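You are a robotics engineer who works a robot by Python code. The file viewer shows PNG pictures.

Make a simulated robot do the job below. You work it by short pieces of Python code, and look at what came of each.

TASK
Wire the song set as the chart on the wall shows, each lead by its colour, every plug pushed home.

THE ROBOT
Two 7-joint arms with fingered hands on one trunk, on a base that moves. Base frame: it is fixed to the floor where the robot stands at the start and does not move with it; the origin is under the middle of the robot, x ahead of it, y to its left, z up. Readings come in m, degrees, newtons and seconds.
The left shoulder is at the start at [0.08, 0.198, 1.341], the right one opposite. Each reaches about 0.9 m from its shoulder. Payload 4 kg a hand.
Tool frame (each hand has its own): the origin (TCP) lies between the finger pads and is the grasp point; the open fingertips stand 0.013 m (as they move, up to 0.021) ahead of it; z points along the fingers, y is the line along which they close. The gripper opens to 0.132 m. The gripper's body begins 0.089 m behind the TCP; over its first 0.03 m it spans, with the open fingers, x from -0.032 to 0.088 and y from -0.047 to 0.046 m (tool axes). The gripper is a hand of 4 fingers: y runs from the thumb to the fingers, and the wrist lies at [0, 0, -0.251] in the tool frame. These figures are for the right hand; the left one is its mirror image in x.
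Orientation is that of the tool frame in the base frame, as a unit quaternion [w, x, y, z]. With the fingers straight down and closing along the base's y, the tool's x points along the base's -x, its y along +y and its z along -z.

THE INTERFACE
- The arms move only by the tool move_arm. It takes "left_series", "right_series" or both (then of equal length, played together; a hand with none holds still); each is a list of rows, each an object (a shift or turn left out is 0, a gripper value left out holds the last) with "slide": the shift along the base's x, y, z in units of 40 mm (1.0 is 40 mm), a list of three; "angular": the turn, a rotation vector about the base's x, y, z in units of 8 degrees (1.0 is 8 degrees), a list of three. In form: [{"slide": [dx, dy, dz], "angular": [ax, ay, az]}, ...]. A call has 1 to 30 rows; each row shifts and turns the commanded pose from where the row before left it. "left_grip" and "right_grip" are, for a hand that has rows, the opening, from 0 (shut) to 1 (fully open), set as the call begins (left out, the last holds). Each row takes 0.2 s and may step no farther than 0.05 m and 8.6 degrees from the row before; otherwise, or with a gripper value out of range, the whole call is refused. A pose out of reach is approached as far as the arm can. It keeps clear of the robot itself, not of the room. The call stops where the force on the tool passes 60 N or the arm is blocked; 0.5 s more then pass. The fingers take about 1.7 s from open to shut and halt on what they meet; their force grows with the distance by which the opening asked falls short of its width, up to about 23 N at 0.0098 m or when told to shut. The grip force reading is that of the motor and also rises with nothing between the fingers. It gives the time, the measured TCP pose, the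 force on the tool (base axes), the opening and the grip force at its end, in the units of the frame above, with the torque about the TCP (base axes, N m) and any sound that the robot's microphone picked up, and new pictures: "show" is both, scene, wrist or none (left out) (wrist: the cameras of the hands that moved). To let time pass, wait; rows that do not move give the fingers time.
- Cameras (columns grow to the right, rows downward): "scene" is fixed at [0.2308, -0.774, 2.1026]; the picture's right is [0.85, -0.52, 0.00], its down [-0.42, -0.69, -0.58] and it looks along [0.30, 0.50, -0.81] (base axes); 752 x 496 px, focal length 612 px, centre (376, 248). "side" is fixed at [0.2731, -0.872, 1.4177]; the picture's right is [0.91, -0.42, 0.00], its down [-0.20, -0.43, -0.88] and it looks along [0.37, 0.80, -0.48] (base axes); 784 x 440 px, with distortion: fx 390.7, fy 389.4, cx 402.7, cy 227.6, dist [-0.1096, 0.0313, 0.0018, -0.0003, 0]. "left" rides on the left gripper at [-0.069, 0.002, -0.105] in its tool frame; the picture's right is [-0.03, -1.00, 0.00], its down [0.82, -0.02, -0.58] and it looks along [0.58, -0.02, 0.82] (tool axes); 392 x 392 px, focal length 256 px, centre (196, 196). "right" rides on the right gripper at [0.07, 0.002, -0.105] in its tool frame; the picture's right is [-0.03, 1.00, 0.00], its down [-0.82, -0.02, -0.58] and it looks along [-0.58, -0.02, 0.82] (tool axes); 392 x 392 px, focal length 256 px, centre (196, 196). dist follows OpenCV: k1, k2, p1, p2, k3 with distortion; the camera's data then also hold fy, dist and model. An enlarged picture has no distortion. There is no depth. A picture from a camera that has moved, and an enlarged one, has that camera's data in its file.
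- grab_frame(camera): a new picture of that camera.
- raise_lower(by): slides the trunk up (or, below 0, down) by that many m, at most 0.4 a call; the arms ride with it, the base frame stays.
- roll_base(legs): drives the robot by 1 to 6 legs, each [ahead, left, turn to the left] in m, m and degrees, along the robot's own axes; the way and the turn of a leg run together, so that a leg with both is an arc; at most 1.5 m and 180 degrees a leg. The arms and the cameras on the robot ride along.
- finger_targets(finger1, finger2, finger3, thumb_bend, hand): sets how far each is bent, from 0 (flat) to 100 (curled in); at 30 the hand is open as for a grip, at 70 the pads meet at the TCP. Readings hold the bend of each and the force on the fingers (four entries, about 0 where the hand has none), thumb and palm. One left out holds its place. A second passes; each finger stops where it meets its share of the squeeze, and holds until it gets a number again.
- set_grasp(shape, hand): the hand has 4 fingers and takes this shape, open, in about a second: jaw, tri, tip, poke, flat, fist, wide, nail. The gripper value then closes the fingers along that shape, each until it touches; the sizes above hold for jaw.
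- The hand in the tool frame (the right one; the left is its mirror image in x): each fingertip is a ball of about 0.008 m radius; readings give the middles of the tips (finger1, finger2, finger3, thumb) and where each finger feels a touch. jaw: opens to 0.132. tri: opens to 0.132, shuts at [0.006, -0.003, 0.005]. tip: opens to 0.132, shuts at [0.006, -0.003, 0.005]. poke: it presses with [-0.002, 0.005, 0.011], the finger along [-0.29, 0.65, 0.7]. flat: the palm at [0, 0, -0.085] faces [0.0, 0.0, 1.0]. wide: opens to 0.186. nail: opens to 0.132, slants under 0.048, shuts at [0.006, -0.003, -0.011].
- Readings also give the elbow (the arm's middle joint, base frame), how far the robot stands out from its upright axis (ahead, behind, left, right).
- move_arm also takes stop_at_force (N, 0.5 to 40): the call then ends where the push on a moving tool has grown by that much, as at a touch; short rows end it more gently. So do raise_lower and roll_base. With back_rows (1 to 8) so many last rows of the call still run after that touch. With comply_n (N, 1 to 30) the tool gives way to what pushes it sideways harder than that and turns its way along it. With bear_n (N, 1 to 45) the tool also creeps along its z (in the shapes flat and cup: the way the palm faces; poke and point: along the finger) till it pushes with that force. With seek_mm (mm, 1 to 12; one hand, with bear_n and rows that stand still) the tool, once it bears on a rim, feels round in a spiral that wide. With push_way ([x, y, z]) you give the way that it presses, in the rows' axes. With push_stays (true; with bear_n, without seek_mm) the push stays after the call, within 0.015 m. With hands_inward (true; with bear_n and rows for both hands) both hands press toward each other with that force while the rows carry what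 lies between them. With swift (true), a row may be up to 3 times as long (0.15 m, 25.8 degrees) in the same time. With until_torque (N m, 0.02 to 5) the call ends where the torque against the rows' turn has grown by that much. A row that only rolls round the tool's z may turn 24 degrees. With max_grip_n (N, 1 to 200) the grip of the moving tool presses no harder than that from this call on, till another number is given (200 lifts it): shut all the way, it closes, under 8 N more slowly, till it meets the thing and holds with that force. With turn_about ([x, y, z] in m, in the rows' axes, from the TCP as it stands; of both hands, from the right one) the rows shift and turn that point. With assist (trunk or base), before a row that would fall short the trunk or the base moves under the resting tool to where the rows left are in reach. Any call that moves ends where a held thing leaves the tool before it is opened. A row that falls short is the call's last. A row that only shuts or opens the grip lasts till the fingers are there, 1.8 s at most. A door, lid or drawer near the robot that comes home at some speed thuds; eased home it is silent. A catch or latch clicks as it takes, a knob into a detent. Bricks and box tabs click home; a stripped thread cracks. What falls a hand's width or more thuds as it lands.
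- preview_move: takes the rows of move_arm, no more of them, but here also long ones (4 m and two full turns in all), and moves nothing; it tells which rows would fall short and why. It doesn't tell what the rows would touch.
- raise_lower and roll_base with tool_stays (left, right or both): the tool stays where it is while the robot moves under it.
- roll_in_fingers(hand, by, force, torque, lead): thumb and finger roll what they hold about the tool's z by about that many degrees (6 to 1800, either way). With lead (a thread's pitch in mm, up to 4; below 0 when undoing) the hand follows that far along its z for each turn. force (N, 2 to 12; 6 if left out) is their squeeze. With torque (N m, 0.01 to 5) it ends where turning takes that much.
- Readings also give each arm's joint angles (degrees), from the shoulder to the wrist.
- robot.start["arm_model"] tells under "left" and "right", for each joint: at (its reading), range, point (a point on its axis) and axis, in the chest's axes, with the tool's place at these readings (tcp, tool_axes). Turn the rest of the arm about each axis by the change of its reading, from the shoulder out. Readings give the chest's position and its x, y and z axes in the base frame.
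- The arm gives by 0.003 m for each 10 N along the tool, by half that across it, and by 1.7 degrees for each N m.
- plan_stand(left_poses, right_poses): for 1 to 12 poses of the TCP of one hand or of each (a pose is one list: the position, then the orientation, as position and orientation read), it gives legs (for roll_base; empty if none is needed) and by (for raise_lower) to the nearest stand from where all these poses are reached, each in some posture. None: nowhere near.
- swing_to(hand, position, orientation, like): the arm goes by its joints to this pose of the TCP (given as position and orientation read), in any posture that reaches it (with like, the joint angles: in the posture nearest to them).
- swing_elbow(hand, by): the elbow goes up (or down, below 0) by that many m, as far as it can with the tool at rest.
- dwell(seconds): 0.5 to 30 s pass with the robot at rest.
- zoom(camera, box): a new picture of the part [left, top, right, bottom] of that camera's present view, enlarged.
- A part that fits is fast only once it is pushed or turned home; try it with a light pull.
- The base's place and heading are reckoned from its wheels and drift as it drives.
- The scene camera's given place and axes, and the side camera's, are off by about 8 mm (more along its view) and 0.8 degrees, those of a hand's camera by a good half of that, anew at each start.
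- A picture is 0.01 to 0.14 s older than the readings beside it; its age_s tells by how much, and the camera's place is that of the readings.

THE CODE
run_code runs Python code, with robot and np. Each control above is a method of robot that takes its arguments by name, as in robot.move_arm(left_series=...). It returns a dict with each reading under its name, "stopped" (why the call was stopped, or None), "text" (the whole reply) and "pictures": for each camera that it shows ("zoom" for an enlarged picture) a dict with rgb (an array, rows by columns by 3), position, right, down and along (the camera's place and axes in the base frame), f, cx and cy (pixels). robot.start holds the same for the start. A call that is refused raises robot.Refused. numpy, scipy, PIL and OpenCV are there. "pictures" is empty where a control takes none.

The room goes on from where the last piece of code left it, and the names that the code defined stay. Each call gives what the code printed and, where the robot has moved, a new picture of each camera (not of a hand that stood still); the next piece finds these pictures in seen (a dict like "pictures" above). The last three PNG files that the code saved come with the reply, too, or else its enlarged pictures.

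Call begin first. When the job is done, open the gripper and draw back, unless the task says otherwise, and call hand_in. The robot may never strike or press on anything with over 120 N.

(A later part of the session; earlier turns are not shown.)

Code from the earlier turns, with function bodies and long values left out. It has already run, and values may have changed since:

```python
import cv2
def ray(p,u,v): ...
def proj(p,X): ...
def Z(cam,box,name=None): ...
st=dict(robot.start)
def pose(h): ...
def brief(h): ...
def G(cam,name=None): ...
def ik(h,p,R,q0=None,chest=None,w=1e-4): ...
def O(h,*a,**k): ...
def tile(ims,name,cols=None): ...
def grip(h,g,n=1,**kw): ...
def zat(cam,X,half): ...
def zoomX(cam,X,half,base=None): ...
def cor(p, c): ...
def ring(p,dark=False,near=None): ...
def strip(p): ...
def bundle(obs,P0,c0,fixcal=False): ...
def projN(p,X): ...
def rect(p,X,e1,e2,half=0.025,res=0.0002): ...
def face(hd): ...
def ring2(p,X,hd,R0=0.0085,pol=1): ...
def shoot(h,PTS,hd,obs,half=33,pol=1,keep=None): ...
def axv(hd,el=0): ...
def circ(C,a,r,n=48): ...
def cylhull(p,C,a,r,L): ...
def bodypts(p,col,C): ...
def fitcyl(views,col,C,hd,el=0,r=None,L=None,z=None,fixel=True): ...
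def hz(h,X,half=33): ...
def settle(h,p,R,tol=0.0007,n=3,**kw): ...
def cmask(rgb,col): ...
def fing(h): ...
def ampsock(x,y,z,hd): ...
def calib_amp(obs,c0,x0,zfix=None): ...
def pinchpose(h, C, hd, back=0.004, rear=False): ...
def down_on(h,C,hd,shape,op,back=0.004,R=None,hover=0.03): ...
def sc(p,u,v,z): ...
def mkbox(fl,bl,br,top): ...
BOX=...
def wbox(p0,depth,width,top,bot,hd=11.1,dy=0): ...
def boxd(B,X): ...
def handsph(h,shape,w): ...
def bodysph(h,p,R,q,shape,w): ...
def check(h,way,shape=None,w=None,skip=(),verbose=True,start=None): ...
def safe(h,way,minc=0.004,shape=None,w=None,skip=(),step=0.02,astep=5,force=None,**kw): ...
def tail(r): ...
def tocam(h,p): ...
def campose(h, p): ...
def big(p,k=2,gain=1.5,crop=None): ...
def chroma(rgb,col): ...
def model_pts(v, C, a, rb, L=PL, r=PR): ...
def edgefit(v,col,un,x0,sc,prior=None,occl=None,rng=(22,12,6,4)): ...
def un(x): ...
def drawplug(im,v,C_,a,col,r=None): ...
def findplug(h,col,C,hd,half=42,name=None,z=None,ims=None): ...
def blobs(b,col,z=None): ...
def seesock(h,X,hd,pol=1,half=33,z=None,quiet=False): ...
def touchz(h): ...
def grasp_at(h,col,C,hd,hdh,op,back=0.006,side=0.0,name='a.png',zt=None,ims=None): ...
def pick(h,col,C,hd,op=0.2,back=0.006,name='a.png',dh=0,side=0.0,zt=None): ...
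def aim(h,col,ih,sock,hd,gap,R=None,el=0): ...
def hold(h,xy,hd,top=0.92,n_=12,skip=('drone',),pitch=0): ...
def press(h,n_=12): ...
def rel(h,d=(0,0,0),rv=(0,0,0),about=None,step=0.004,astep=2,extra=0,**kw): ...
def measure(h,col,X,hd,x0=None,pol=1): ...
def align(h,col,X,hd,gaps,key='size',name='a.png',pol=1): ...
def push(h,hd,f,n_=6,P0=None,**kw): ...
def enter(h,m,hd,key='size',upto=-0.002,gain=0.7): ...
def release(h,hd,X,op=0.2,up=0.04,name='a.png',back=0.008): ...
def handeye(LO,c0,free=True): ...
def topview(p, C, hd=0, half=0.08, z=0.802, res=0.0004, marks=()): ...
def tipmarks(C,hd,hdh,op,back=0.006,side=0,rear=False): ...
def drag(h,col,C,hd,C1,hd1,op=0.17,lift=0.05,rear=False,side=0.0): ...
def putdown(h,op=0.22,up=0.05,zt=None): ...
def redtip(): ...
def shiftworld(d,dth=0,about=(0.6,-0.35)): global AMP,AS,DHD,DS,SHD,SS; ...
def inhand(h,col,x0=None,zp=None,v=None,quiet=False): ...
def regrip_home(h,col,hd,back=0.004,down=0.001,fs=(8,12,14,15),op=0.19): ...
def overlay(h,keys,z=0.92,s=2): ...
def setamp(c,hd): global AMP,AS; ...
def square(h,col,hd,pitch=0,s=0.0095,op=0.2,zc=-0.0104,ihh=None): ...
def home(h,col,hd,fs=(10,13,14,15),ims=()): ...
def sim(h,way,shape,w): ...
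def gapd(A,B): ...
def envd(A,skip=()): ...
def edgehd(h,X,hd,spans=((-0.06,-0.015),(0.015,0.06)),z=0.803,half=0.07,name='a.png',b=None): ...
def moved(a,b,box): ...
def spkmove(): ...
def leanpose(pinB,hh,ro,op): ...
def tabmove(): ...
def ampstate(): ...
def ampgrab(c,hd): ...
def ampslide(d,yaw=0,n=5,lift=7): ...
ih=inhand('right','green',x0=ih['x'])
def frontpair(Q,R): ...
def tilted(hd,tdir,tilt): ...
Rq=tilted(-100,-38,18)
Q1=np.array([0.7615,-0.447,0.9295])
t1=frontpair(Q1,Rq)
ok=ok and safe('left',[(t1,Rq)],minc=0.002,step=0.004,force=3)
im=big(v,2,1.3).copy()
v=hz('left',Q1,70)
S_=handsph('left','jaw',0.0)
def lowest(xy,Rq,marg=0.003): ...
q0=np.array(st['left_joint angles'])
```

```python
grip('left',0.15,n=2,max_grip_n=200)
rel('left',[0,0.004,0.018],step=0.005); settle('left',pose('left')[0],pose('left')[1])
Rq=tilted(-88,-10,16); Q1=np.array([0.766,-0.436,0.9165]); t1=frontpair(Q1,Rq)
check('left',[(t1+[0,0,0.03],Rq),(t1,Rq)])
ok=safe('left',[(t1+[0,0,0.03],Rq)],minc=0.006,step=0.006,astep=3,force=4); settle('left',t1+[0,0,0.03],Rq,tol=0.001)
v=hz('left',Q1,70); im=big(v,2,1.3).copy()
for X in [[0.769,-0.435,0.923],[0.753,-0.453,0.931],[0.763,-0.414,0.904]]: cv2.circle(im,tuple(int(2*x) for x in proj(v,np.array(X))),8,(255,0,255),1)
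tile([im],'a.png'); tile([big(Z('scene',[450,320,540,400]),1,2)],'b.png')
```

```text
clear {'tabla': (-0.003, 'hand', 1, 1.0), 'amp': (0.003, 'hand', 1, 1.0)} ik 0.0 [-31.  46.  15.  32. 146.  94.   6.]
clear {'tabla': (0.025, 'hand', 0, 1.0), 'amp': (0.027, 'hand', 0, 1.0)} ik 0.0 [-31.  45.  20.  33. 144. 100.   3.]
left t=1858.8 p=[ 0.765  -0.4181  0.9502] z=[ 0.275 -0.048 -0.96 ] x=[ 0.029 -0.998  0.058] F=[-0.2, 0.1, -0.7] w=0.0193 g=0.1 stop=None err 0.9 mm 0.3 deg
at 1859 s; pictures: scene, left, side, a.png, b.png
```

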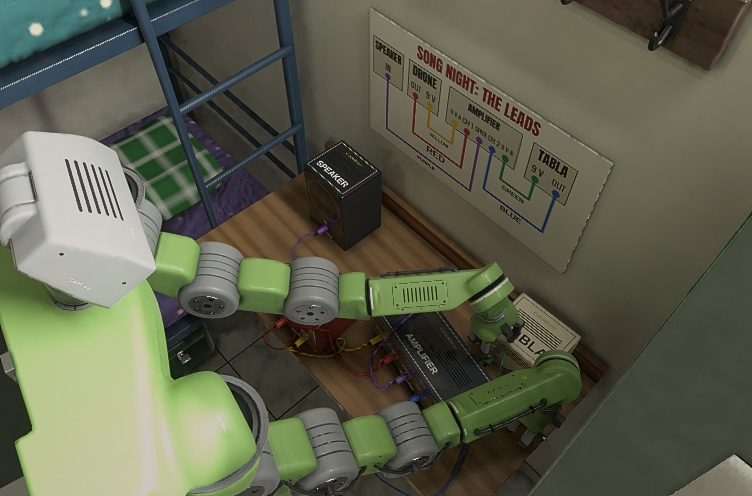

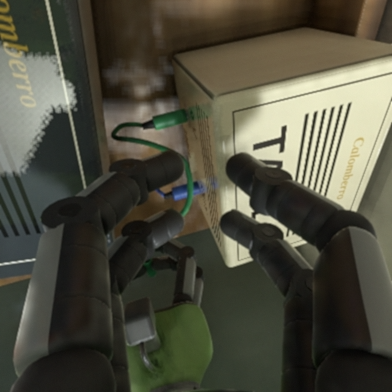

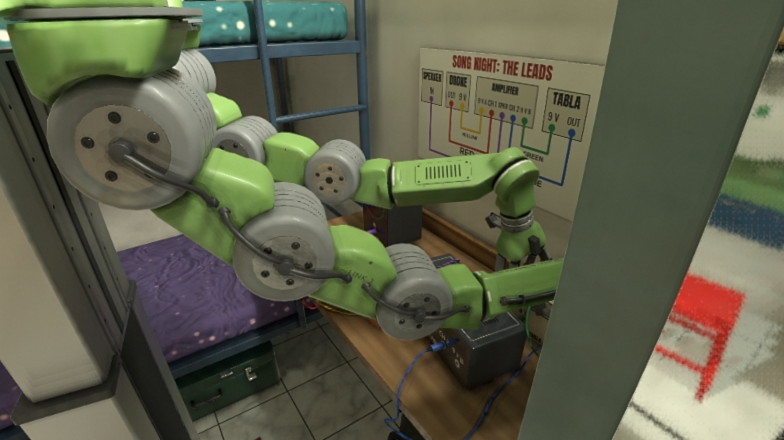

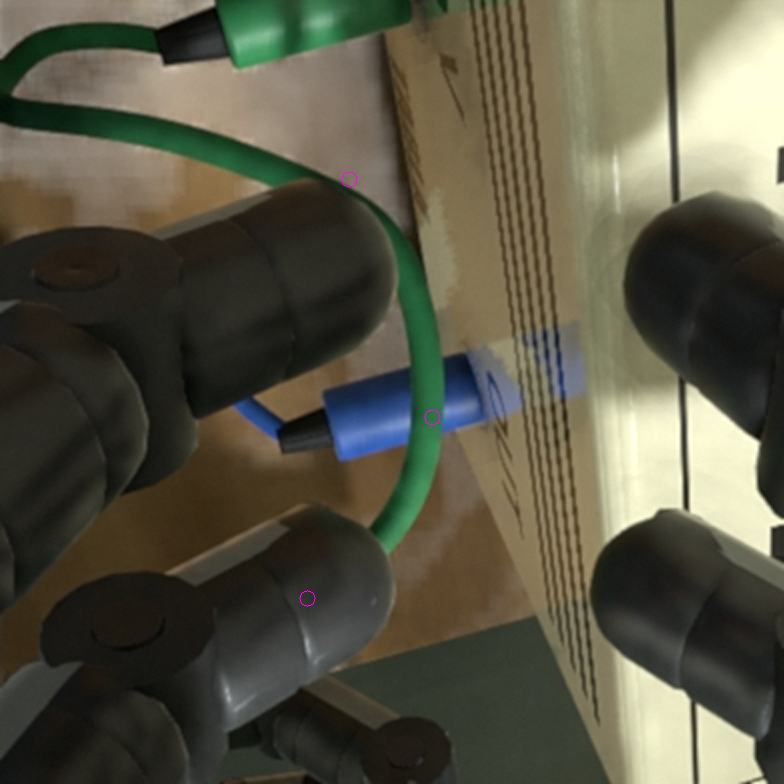

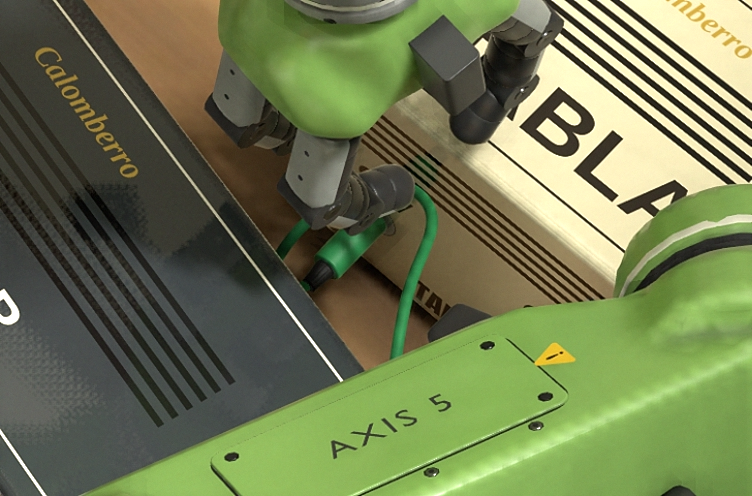

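```python
rel('right',[0.002,0.004,0.02],step=0.004,stop_at_force=3); print(brief('right'))
v1=hz('left',Q1,70)
Q1=np.array([0.766,-0.437,0.9215]); t1=frontpair(Q1,Rq)
ok=safe('left',[(t1,Rq)],minc=0.001,step=0.004,force=3); print(ok); fing('left')
v=hz('left',Q1,70); ims=[]
for vv in(v1,v):
    im=big(vv,2,1.3).copy()
    for X in [[0.769,-0.435,0.923],[0.753,-0.453,0.931],[0.763,-0.414,0.904]]: cv2.circle(im,tuple(int(2*x) for x in proj(vv,np.array(X))),8,(255,0,255),1)
    ims.append(im[40:740,40:740])
tile(ims,'a.png'); tile([big(Z('scene',[450,320,540,400]),1,2)],'b.png')
```

```text
right t=1860.4 p=[ 0.7415 -0.5733  0.8606] z=[ 0.003  0.    -1.   ] x=[-0.193  0.981 -0.   ] F=[-0.2, -0.3, 0.2] w=0.0005 g=13.8 stop=None
clear {'tabla': (0.001, 'hand', 0, 1.0), 'amp': (0.006, 'hand', 0, 1.0), 'other': (0.033, 'hand', 0, 1.0)} ik 0.0 [-32.  46.  16.  32. 146.  94.   6.]
left t=1862.5 p=[ 0.7642 -0.4167  0.9308] z=[ 0.275 -0.048 -0.96 ] x=[ 0.026 -0.998  0.058] F=[0.3, -0.2, 1.6] w=0.0193 g=0.0 stop=stopped in row 7 (left hand): the force on the tool changed by as much as was asked; the commanded pose now lies on the row's line, as far along as the tool got err 5.9 mm 0.2 deg
HALT left t=1862.5 p=[ 0.7642 -0.4167  0.9308] z=[ 0.275 -0.048 -0.96 ] x=[ 0.026 -0.998  0.058] F=[0.3, -0.2, 1.6] w=0.0193 g=0.0 stop=stopped in row 7 (left hand): the force on the tool changed by as much as was asked; the commanded pose now lies on the row's line, as far along as the tool got
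False
  tips [[-0.0176, 0.0175, 0.0049], [0.0185, 0.0178, 0.005], [0.0186, -0.019, 0.0063], [-0.0186, -0.0172, 0.005]] ff [0.0, 0.0, 0.0, 0.0, 1.1, 0.1] bend [64.0, 64.0, 64.0, 64.0] touch [None, None, None, [-0.0228, -0.0203, 0.0146]]
at 1863 s; pictures: scene, right, left, side, a.png, b.png
```

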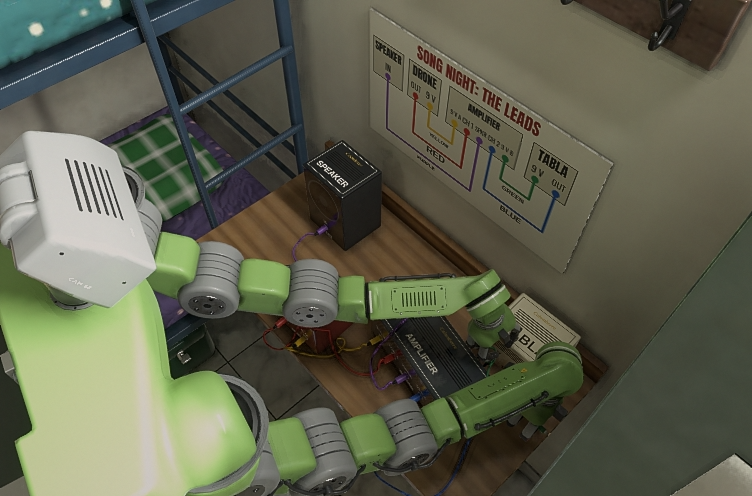

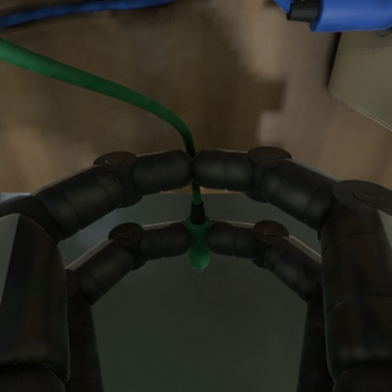

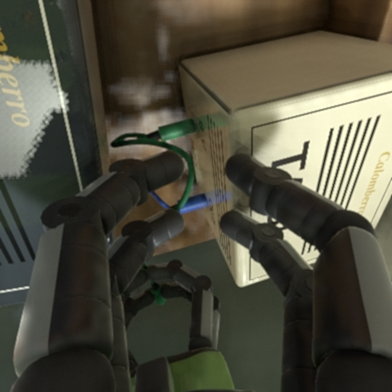

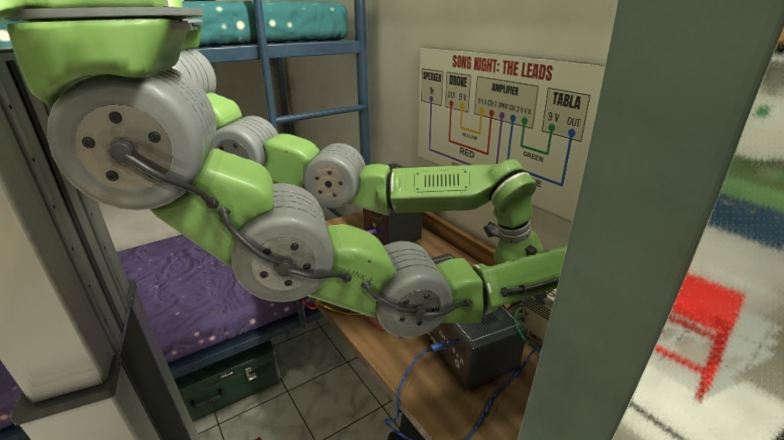

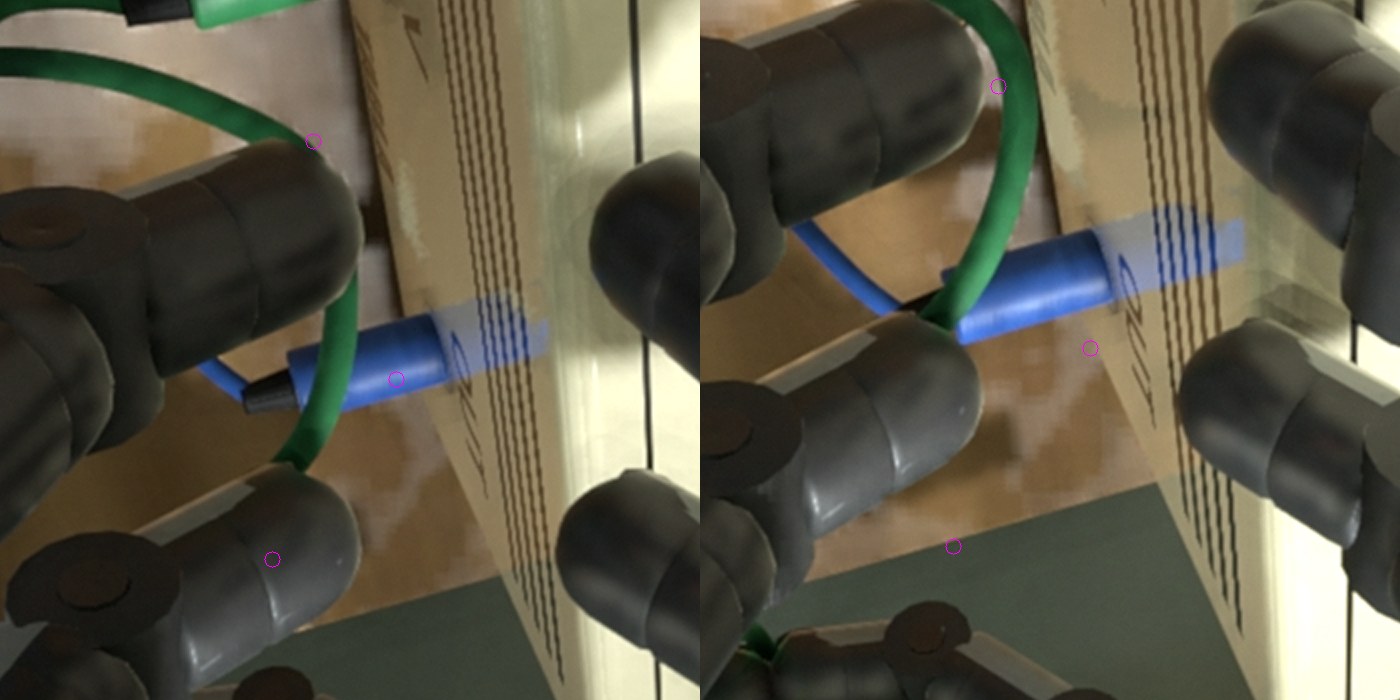

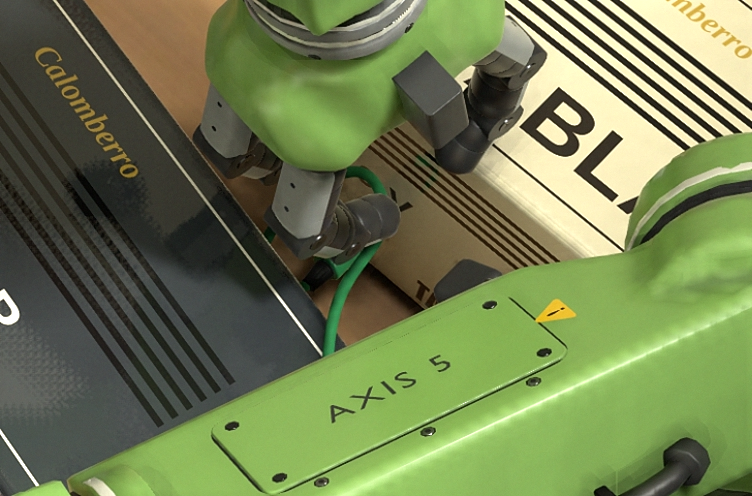

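```python
BOX['tabla']['top']=0.922
rel('left',[-0.004,0.008,0.03],step=0.006)
ok=safe('left',[(np.array([0.72,-0.33,1.03]),tilted(-100,-60,15))],minc=0.01,force=4); print(ok)
ok=ok and safe('right',[(np.array([0.73,-0.575,0.93]),O('right',-79)),(np.array([0.67,-0.575,1.0]),O('right',-60)),(np.array([0.615,-0.58,1.0]),O('right',-45))],minc=0.008,step=0.006,astep=3,force=3); print(ok); fing('right')
V=[]
for p,Rl in[((0.67,-0.36,1.03),tilted(-100,-60,15)),((0.74,-0.39,1.03),tilted(-125,-60,15))]:
    assert safe('left',[(np.array(p),Rl)],minc=0.015)
    grip('left',0.6,n=3)
    V.append(hz('left',np.array([0.69,-0.48,0.94]),80))
tile([big(v,2,1.3)[40:740,40:740] for v in V],'a.png')
```

```text
clear {} ik 0.0 [-20.  23.  49.  44. 142. 131. -34.]
left t=1869.2 p=[ 0.72   -0.3295  1.0328] z=[ 0.13  -0.225 -0.966] x=[-0.187 -0.962  0.199] F=[0.8, 0.1, 0.3] w=0.0193 g=0.1 stop=None err 2.8 mm 0.1 deg
True
clear {'tabla': (0.017, 'hand', 0, 0.25), 'cab': (0.027, 'hand', 0, 0.25)} ik 0.0 [ 12.  -7.  73.  52. 107. 162.  50.]
right t=1880.0 p=[ 0.6135 -0.5795  1.0008] z=[-0.002 -0.004 -1.   ] x=[-0.705  0.709 -0.002] F=[0.0, 0.4, 0.1] w=0.0 g=13.8 stop=None err 1.8 mm 0.3 deg
True
  tips [[0.0188, 0.0049, -0.0099], [-0.0177, 0.0109, -0.0118], [-0.0185, -0.0102, -0.0119], [0.0177, -0.0083, -0.01]] ff [0.0, 13.0, 13.1, 0.0, 0.0, 0.0] bend [76.0, 74.0, 74.0, 61.0] touch [None, [-0.0178, 0.005, -0.0088], [-0.0182, -0.0053, -0.0081], None]
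clear {} ik 0.0 [-25.  14.  52.  52. 140. 133. -31.]
left t=1881.2 p=[ 0.6706 -0.3609  1.0287] z=[ 0.125 -0.219 -0.968] x=[-0.184 -0.963  0.195] F=[0.3, -0.6, -1.1] w=0.0193 g=0.0 stop=None err 1.7 mm 0.4 deg
clear {} ik 0.0 [-25.  36.  36.  37. 148. 119. -49.]
left t=1884.4 p=[ 0.7402 -0.3908  1.0298] z=[ 0.126 -0.223 -0.967] x=[-0.584 -0.804  0.109] F=[-0.2, -0.1, -0.4] w=0.079 g=0.0 stop=None err 0.8 mm 0.3 deg
at 1885 s; pictures: scene, right, left, side, a.png
```

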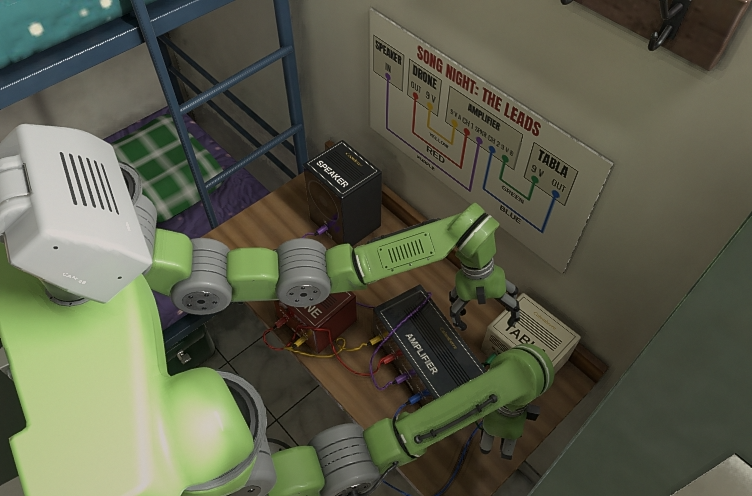

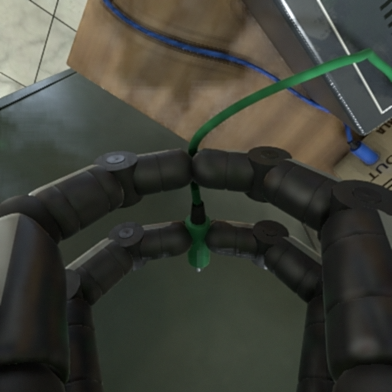

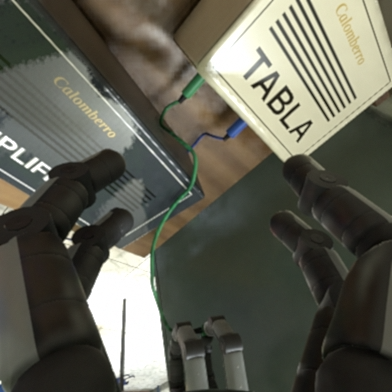

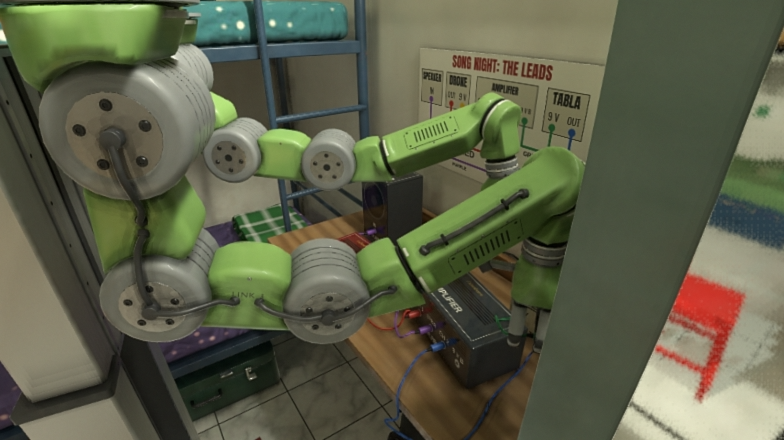

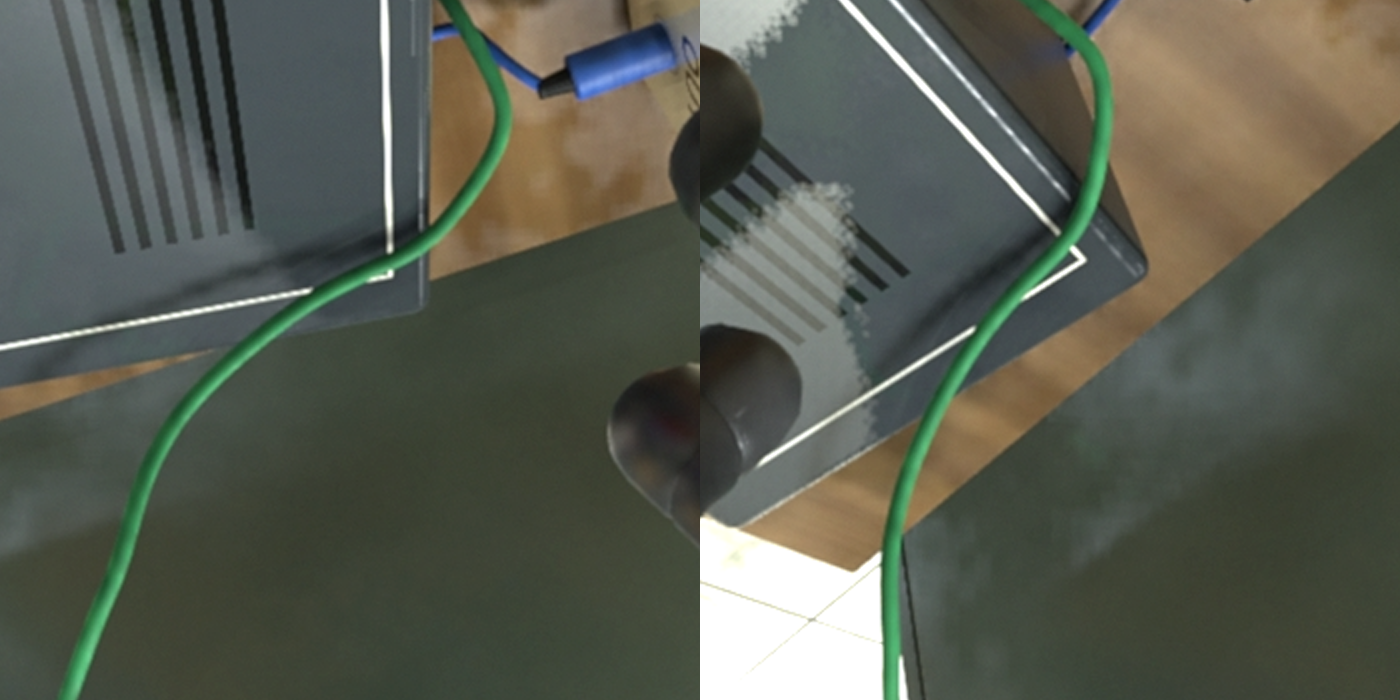

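```python
def tri(V,A_,B_):
    A_=(np.array(A_,float)+40)/2; B_=(np.array(B_,float)-[700,0]+40)/2
    t=np.linspace(0,len(B_)-1,400); Bd=np.c_[np.interp(t,range(len(B_)),B_[:,0]),np.interp(t,range(len(B_)),B_[:,1])]; out=[]
    for a in A_:
        o,d=ray(V[0],*a); best=None
        for s in np.arange(0.12,0.42,0.0005):
            X=o+d/np.linalg.norm(d)*s; e=np.linalg.norm(Bd-np.array(proj(V[1],X)),axis=1).min()
            if best is None or e<best[0]: best=(e,X)
        print(round(best[0],1),best[1].round(3)); out.append(best[1])
    return np.array(out)
CB=tri(V,[(455,10),(490,70),(503,120),(485,175),(435,235),(380,268),(320,298),(260,338),(200,395),(155,460),(130,540),(100,620),(70,695)],
   [(1035,3),(1080,40),(1102,80),(1102,150),(1085,210),(1050,262),(1005,305),(965,360),(925,435),(900,510),(890,590),(890,695)])
ih2=inhand('right','green',x0=ih['x']); tile([ih['im'],ih2['im'],big(ih2['v'],1,1.6)],'a.png')
```

```text
13.8 [ 0.728 -0.434  0.885]
0.2 [ 0.731 -0.437  0.905]
0.3 [ 0.732 -0.445  0.912]
0.4 [ 0.726 -0.454  0.919]
0.3 [ 0.713 -0.465  0.923]
0.1 [ 0.7   -0.471  0.924]
0.2 [ 0.685 -0.47   0.93 ]
0.3 [ 0.67  -0.473  0.935]
0.4 [ 0.655 -0.479  0.943]
0.5 [ 0.642 -0.484  0.955]
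0.5 [ 0.635 -0.488  0.97 ]
1.5 [ 0.625 -0.498  0.982]
40.1 [ 0.614 -0.517  0.987]
in hand y,s,z mm [ 0.2  7.6 -7.6] touch z -7.7 yaw/pitch [-1.   0.1] rb 3.9 dr 0.02 med 0.024 [21, 7, 17]
at 1885 s; pictures: a.png
```

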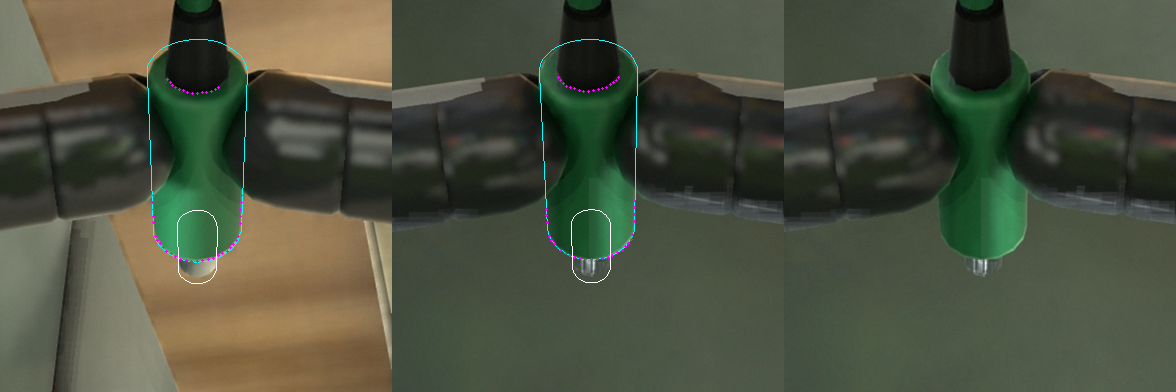

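```python
grip('right',0,n=1,max_grip_n=9); fing('right')
ok=safe('right',[(np.array([0.595,-0.583,1.01]),O('right',-50))],minc=0.008,step=0.005,astep=3,force=2.5); fing('right')
for hdq,td,tl,Qq in[(-150,-38,8,(0.675,-0.473,0.929)),(-135,-38,8,(0.678,-0.473,0.929)),(-165,-38,8,(0.678,-0.473,0.929))]:
    Rq=tilted(hdq,td,tl); t1=frontpair(Qq,Rq); check('left',[(t1+[0.01,0.01,0.05],Rq),(t1,Rq)],w=0.03)
V=[hz('left',np.array([0.69,-0.48,0.94]),80)]
im=big(V[0],2,1.3).copy()
for X in CB[1:11]: cv2.circle(im,tuple(int(2*x) for x in proj(V[0],np.array(X))),5,(255,0,255),1)
tile([im],'a.png')
```

```text
tips [[0.0188, 0.0049, -0.0099], [-0.0179, 0.011, -0.011], [-0.0185, -0.0102, -0.0119], [0.0177, -0.0083, -0.01]] ff [0.0, 9.9, 9.8, 0.0, 0.0, 0.1] bend [76.0, 73.0, 74.0, 61.0] touch [None, [-0.0188, 0.0039, -0.0079], [-0.018, -0.0044, -0.0091], None]
clear {} ik 0.0 [ 13. -13.  78.  53. 107. 163.  53.]
right t=1887.3 p=[ 0.5947 -0.5819  1.0085] z=[ 0.    -0.004 -1.   ] x=[-0.642  0.767 -0.004] F=[0.1, -0.7, -0.2] w=0.0 g=8.9 stop=None err 1.9 mm 0.3 deg
  tips [[0.0188, 0.0049, -0.0099], [-0.0179, 0.011, -0.011], [-0.0185, -0.0102, -0.0119], [0.0184, -0.0096, -0.0095]] ff [0.1, 8.2, 8.1, 0.1, 0.0, 0.0] bend [75.0, 73.0, 74.0, 61.0] touch [None, [-0.0176, 0.0049, -0.0077], [-0.0181, -0.0047, -0.0081], None]
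clear {'amp': (0.001, 'hand', 1, 1.0)} ik 0.0 [-36.  43.  19.  33. 147. 105. -57.]
clear {'amp': (0.001, 'hand', 1, 1.0), 'other': (0.033, 'hand', 1, 1.0)} ik 0.0 [-36.  43.  19.  34. 147. 106. -42.]
clear {'amp': (0.001, 'hand', 1, 1.0)} ik 0.0 [-36.  46.  17.  30. 148. 103. -71.]
at 1887 s; pictures: scene, right, side, a.png
```

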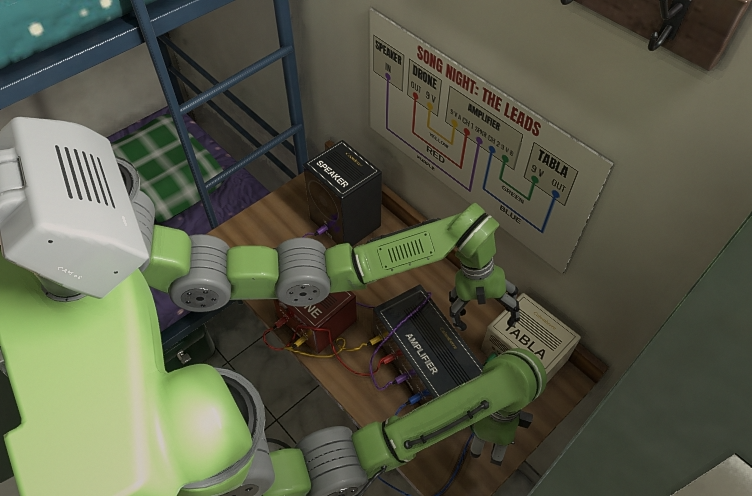

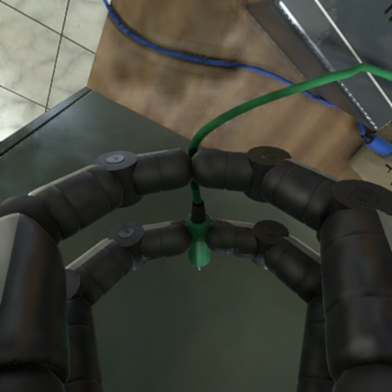

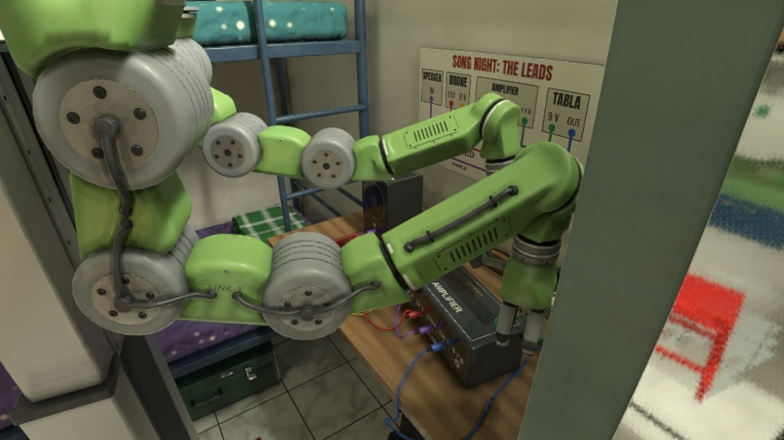

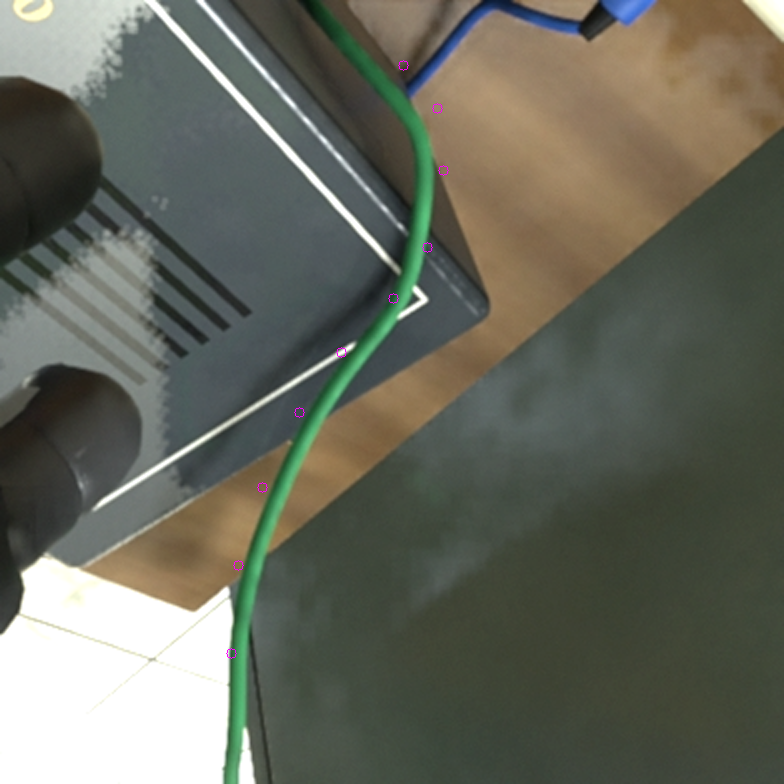

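```python
Rq=tilted(-155,-38,8); Qq=np.array([0.667,-0.481,0.931]); t1=frontpair(Qq,Rq)
ok=safe('left',[(t1+[0.005,0.008,0.05],Rq)],minc=0.01,w=0.03,grip=0.24); 
settle('left',t1+[0,0,0.035],Rq,tol=0.001,n=1)
v1=G('left')
ok=ok and safe('left',[(t1,Rq)],minc=0.001,step=0.005,force=3); fing('left')
v2=hz('left',Qq,80)
tile([big(v1,1,1.3),big(v2,1,1.3)],'a.png')
```

```text
clear {} ik 0.0 [-36.  42.  25.  35. 142. 116. -67.]
left t=1889.1 p=[ 0.6878 -0.4659  0.9879] z=[ 0.11 -0.09 -0.99] x=[-0.901 -0.429 -0.061] F=[-0.8, 0.0, 0.0] w=0.0308 g=0.0 stop=None err 1.3 mm 0.4 deg
clear {'amp': (0.003, 'hand', 0, 1.0), 'other': (0.028, 'hand', 0, 0.5)} ik 0.0 [-37.  43.  19.  36. 145. 108. -62.]
left t=1891.5 p=[ 0.681  -0.4723  0.9358] z=[ 0.111 -0.084 -0.99 ] x=[-0.903 -0.425 -0.065] F=[-0.5, -0.3, -0.6] w=0.0308 g=0.0 stop=None err 2.2 mm 0.1 deg
  tips [[-0.0182, 0.0233, 0.0047], [0.0178, 0.024, 0.0053], [0.0176, -0.0237, 0.0062], [-0.018, -0.0233, 0.0055]] ff [0.0, 0.1, 0.0, 0.0, 0.0, 0.0] bend [61.0, 60.0, 60.0, 61.0] touch [None, None, None, [-0.0228, -0.0203, 0.0146]]
at 1892 s; pictures: scene, left, side, a.png
```

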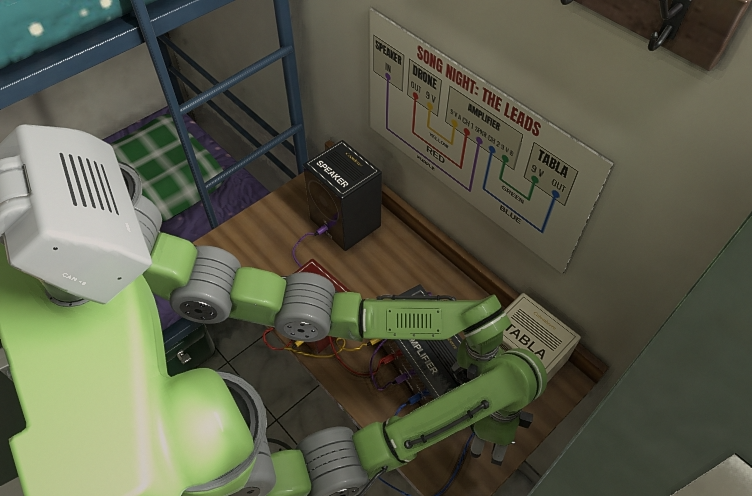

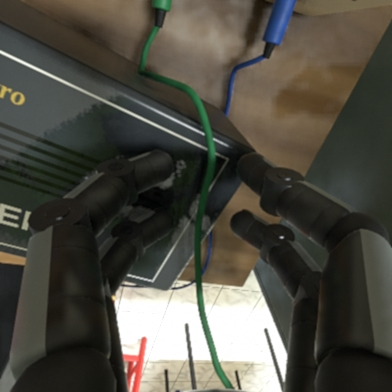

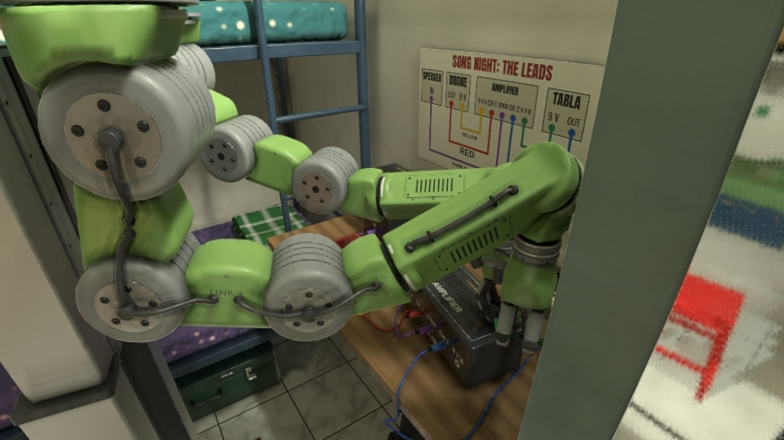

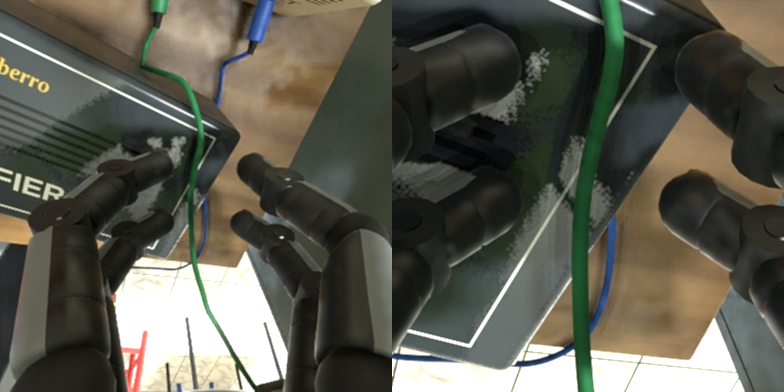

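```python
grip('left',0,n=3,max_grip_n=5); print(brief('left')); fing('left')
v2=hz('left',Qq,80)
tile([big(v2,2,1.5)],'a.png')
```

```text
left t=1893.4 p=[ 0.6811 -0.4723  0.9363] z=[ 0.112 -0.081 -0.99 ] x=[-0.902 -0.425 -0.067] F=[1.6, -0.4, -0.1] w=0.0 g=5.2 stop=None
  tips [[-0.0177, 0.007, 0.0066], [0.0178, 0.0061, 0.0075], [0.018, -0.0058, 0.0065], [-0.0184, -0.0041, 0.0067]] ff [0.1, 0.0, 0.0, 0.0, 0.1, 0.0] bend [70.0, 70.0, 70.0, 70.0] touch [None, None, None, [-0.0228, -0.0203, 0.0146]]
at 1893 s; pictures: scene, left, side, a.png
```

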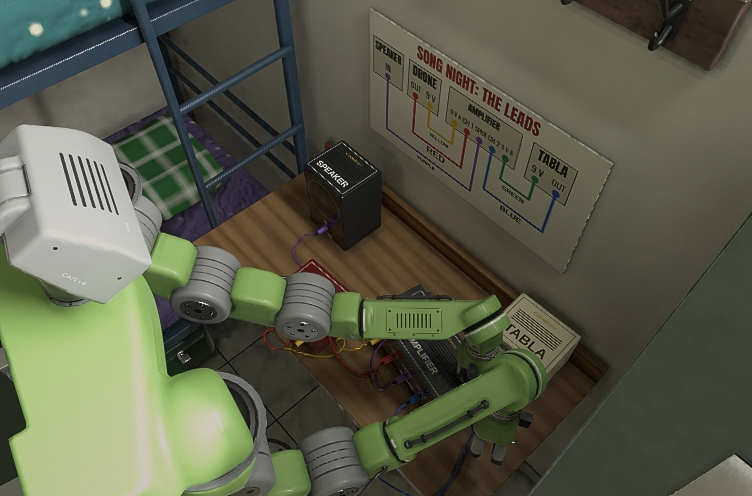

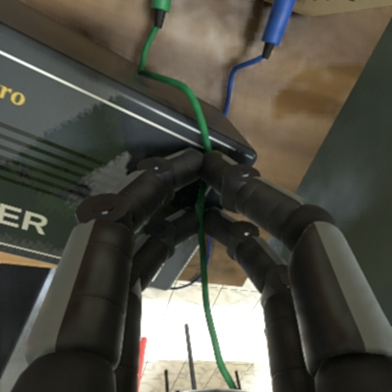

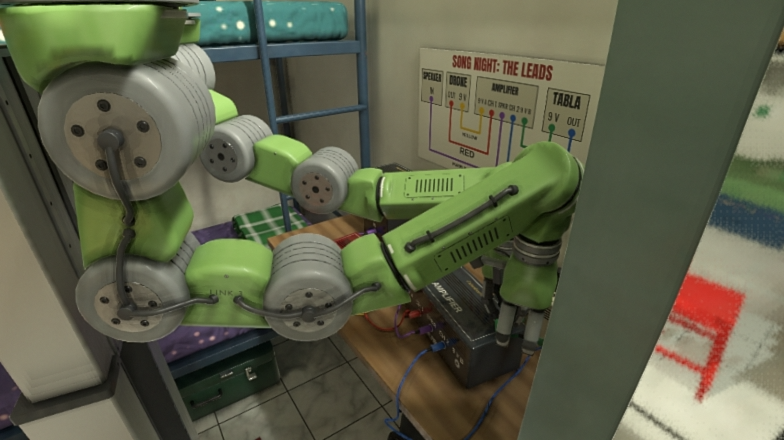

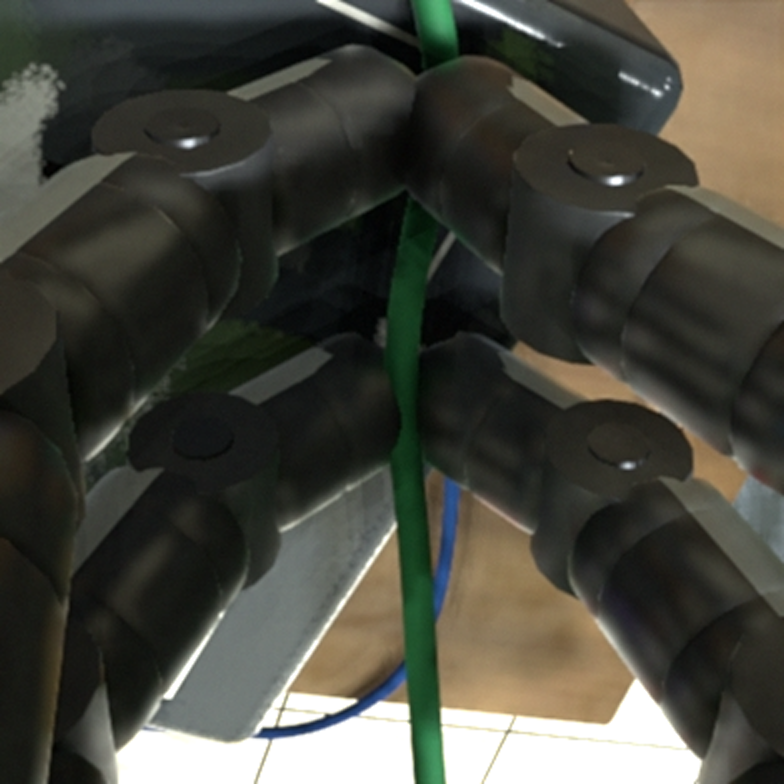

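```python
ok=safe('right',[(np.array([0.575,-0.597,0.95]),O('right',-80)),(np.array([0.59,-0.598,0.85]),O('right',-80))],minc=0.008,step=0.008,astep=4,force=2.5); print(ok); fing('right')
if ok:
    Rq=tilted(-160,-38,15)
    wl=[(frontpair([0.695,-0.512,0.933],Rq),Rq),(frontpair([0.715,-0.527,0.925],Rq),Rq),(frontpair([0.718,-0.53,0.912],Rq),Rq)]
    for k in(1,2,3): check('left',wl[:k],w=0.002)
    ok=safe('left',wl[:2],minc=0.002,w=0.002,step=0.005,astep=2,force=2.5); print(ok); fing('right')
tile([big(G('left'),2,1.4)],'a.png')
```

```text
clear {'amp': (0.033, 'hand', 1, 1.0), 'cab': (0.032, 'hand', 1, 1.0), 'other': (0.027, 'hand', 0, 0.25)} ik 0.0 [ 15.  -7.  45.  64. 135. 127. 110.]
right t=1901.0 p=[ 0.5894 -0.597   0.8514] z=[ 0.003  0.003 -1.   ] x=[-0.173  0.985  0.003] F=[0.7, 1.8, 1.4] w=0.0 g=9.1 stop=None err 1.8 mm 0.2 deg
True
  tips [[0.0188, 0.0049, -0.0099], [-0.0179, 0.011, -0.011], [-0.0179, -0.0113, -0.0111], [0.0183, -0.0096, -0.0085]] ff [0.0, 8.5, 8.4, 0.0, 0.1, 0.0] bend [76.0, 73.0, 74.0, 61.0] touch [None, [-0.0181, 0.0052, -0.0074], [-0.0175, -0.0049, -0.0084], None]
clear {'amp': (0.005, 'hand', 0, 0.5)} ik 0.0 [-38.  49.  11.  35. 151.  96. -61.]
clear {'amp': (0.005, 'hand', 0, 0.5)} ik 0.0008 [-38.  74. -12.  19. 158.  77. -53.]
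clear {'amp': (-0.0, 'hand', 2, 1.0)} ik 0.0062 [-38.  73. -12.  19. 159.  74. -52.]
clear {'amp': (0.005, 'hand', 0, 0.5)} ik 0.0008 [-38.  74. -12.  19. 158.  77. -53.]
left t=1904.8 p=[ 0.7211 -0.5142  0.935 ] z=[ 0.206 -0.163 -0.965] x=[-0.925 -0.353 -0.138] F=[-2.6, -0.2, -2.6] w=0.0 g=4.3 stop=stopped in row 5 (left hand): the force on the tool changed by as much as was asked; the commanded pose now lies on the row's line, as far along as the tool got err 11.4 mm 0.2 deg
HALT left t=1904.8 p=[ 0.7211 -0.5142  0.935 ] z=[ 0.206 -0.163 -0.965] x=[-0.925 -0.353 -0.138] F=[-2.6, -0.2, -2.6] w=0.0 g=4.3 stop=stopped in row 5 (left hand): the force on the tool changed by as much as was asked; the commanded pose now lies on the row's line, as far along as the tool got
False
  tips [[0.0188, 0.0049, -0.0099], [-0.0179, 0.011, -0.011], [-0.0182, -0.0097, -0.0116], [0.0175, -0.0075, -0.0102]] ff [0.0, 8.4, 8.4, 0.0, 0.0, 0.0] bend [75.0, 73.0, 74.0, 61.0] touch [None, [-0.0181, 0.0054, -0.0079], [-0.0179, -0.005, -0.0078], None]
at 1905 s; pictures: scene, right, left, side, a.png
```

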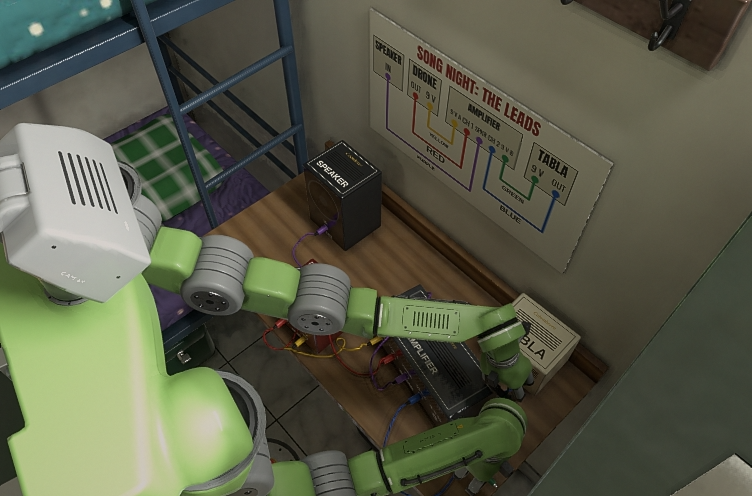

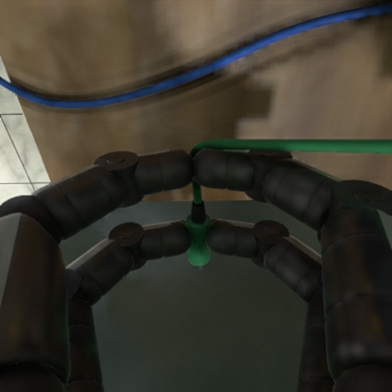

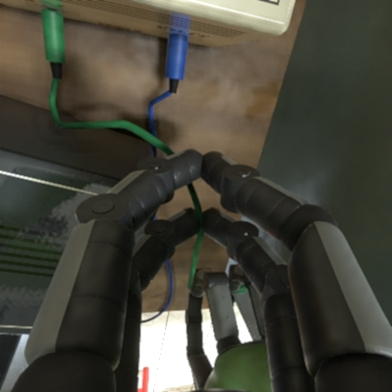

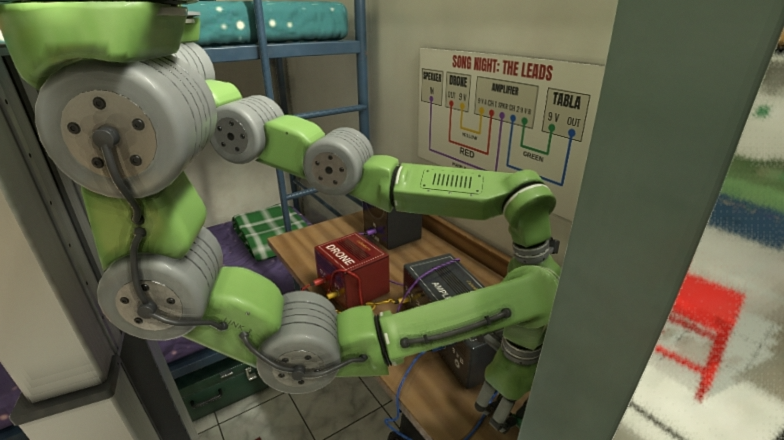

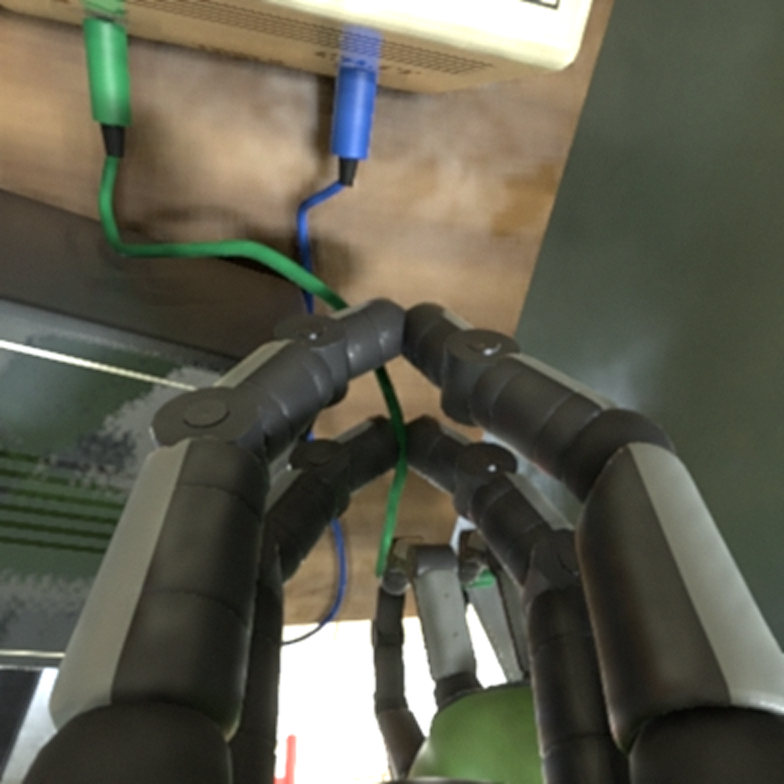

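```python
rel('left',[-0.007,-0.003,-0.003],step=0.003); print(brief('left'))
q0=np.array(st['left_joint angles'])
for xy in[(0.70,-0.53),(0.69,-0.54),(0.68,-0.55),(0.67,-0.55)]:
    best=[]
    for hdq in(-140,-155,-170):
        for td,tl in[(-38,10),(-38,15),(-38,22),(0,15),(0,25),(-15,20),(10,30)]:
            Rq_=tilted(hdq,td,tl); z=lowest(xy,Rq_); q,e=ik('left',frontpair([*xy,z],Rq_),Rq_,q0)
            best.append((round(float(z),3),round(float(e),3),hdq,td,tl))
    print(xy,sorted([b for b in best if b[1]<0.002])[:3],'| any',sorted(best)[:2])
print(st['chest position'])
```

```text
left t=1907.9 p=[ 0.7165 -0.5168  0.9326] z=[ 0.204 -0.161 -0.966] x=[-0.926 -0.353 -0.136] F=[0.2, -0.1, -0.1] w=0.0 g=4.9 stop=None
(0.7, -0.53) [(0.908, 0.0, -155, 10, 30), (0.91, 0.0, -170, 10, 30), (0.912, 0.0, -170, 0, 25)] | any [(0.908, 0.0, -155, 10, 30), (0.91, 0.0, -170, 10, 30)]
(0.69, -0.54) [(0.896, 0.0, -170, 0, 25), (0.898, 0.0, -155, 10, 30), (0.902, 0.0, -170, -15, 20)] | any [(0.888, 0.003, -170, 10, 30), (0.896, 0.0, -170, 0, 25)]
(0.68, -0.55) [(0.874, 0.001, -170, 0, 25), (0.888, 0.0, -170, -15, 20), (0.89, 0.0, -155, 0, 25)] | any [(0.864, 0.01, -170, 10, 30), (0.874, 0.001, -170, 0, 25)]
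(0.67, -0.55) [(0.874, 0.0, -170, 0, 25), (0.88, 0.0, -155, 10, 30), (0.888, 0.0, -170, -15, 20)] | any [(0.864, 0.006, -170, 10, 30), (0.874, 0.0, -170, 0, 25)]
[0.1119, -0.29, 1.355]
at 1908 s; pictures: scene, left, side
```

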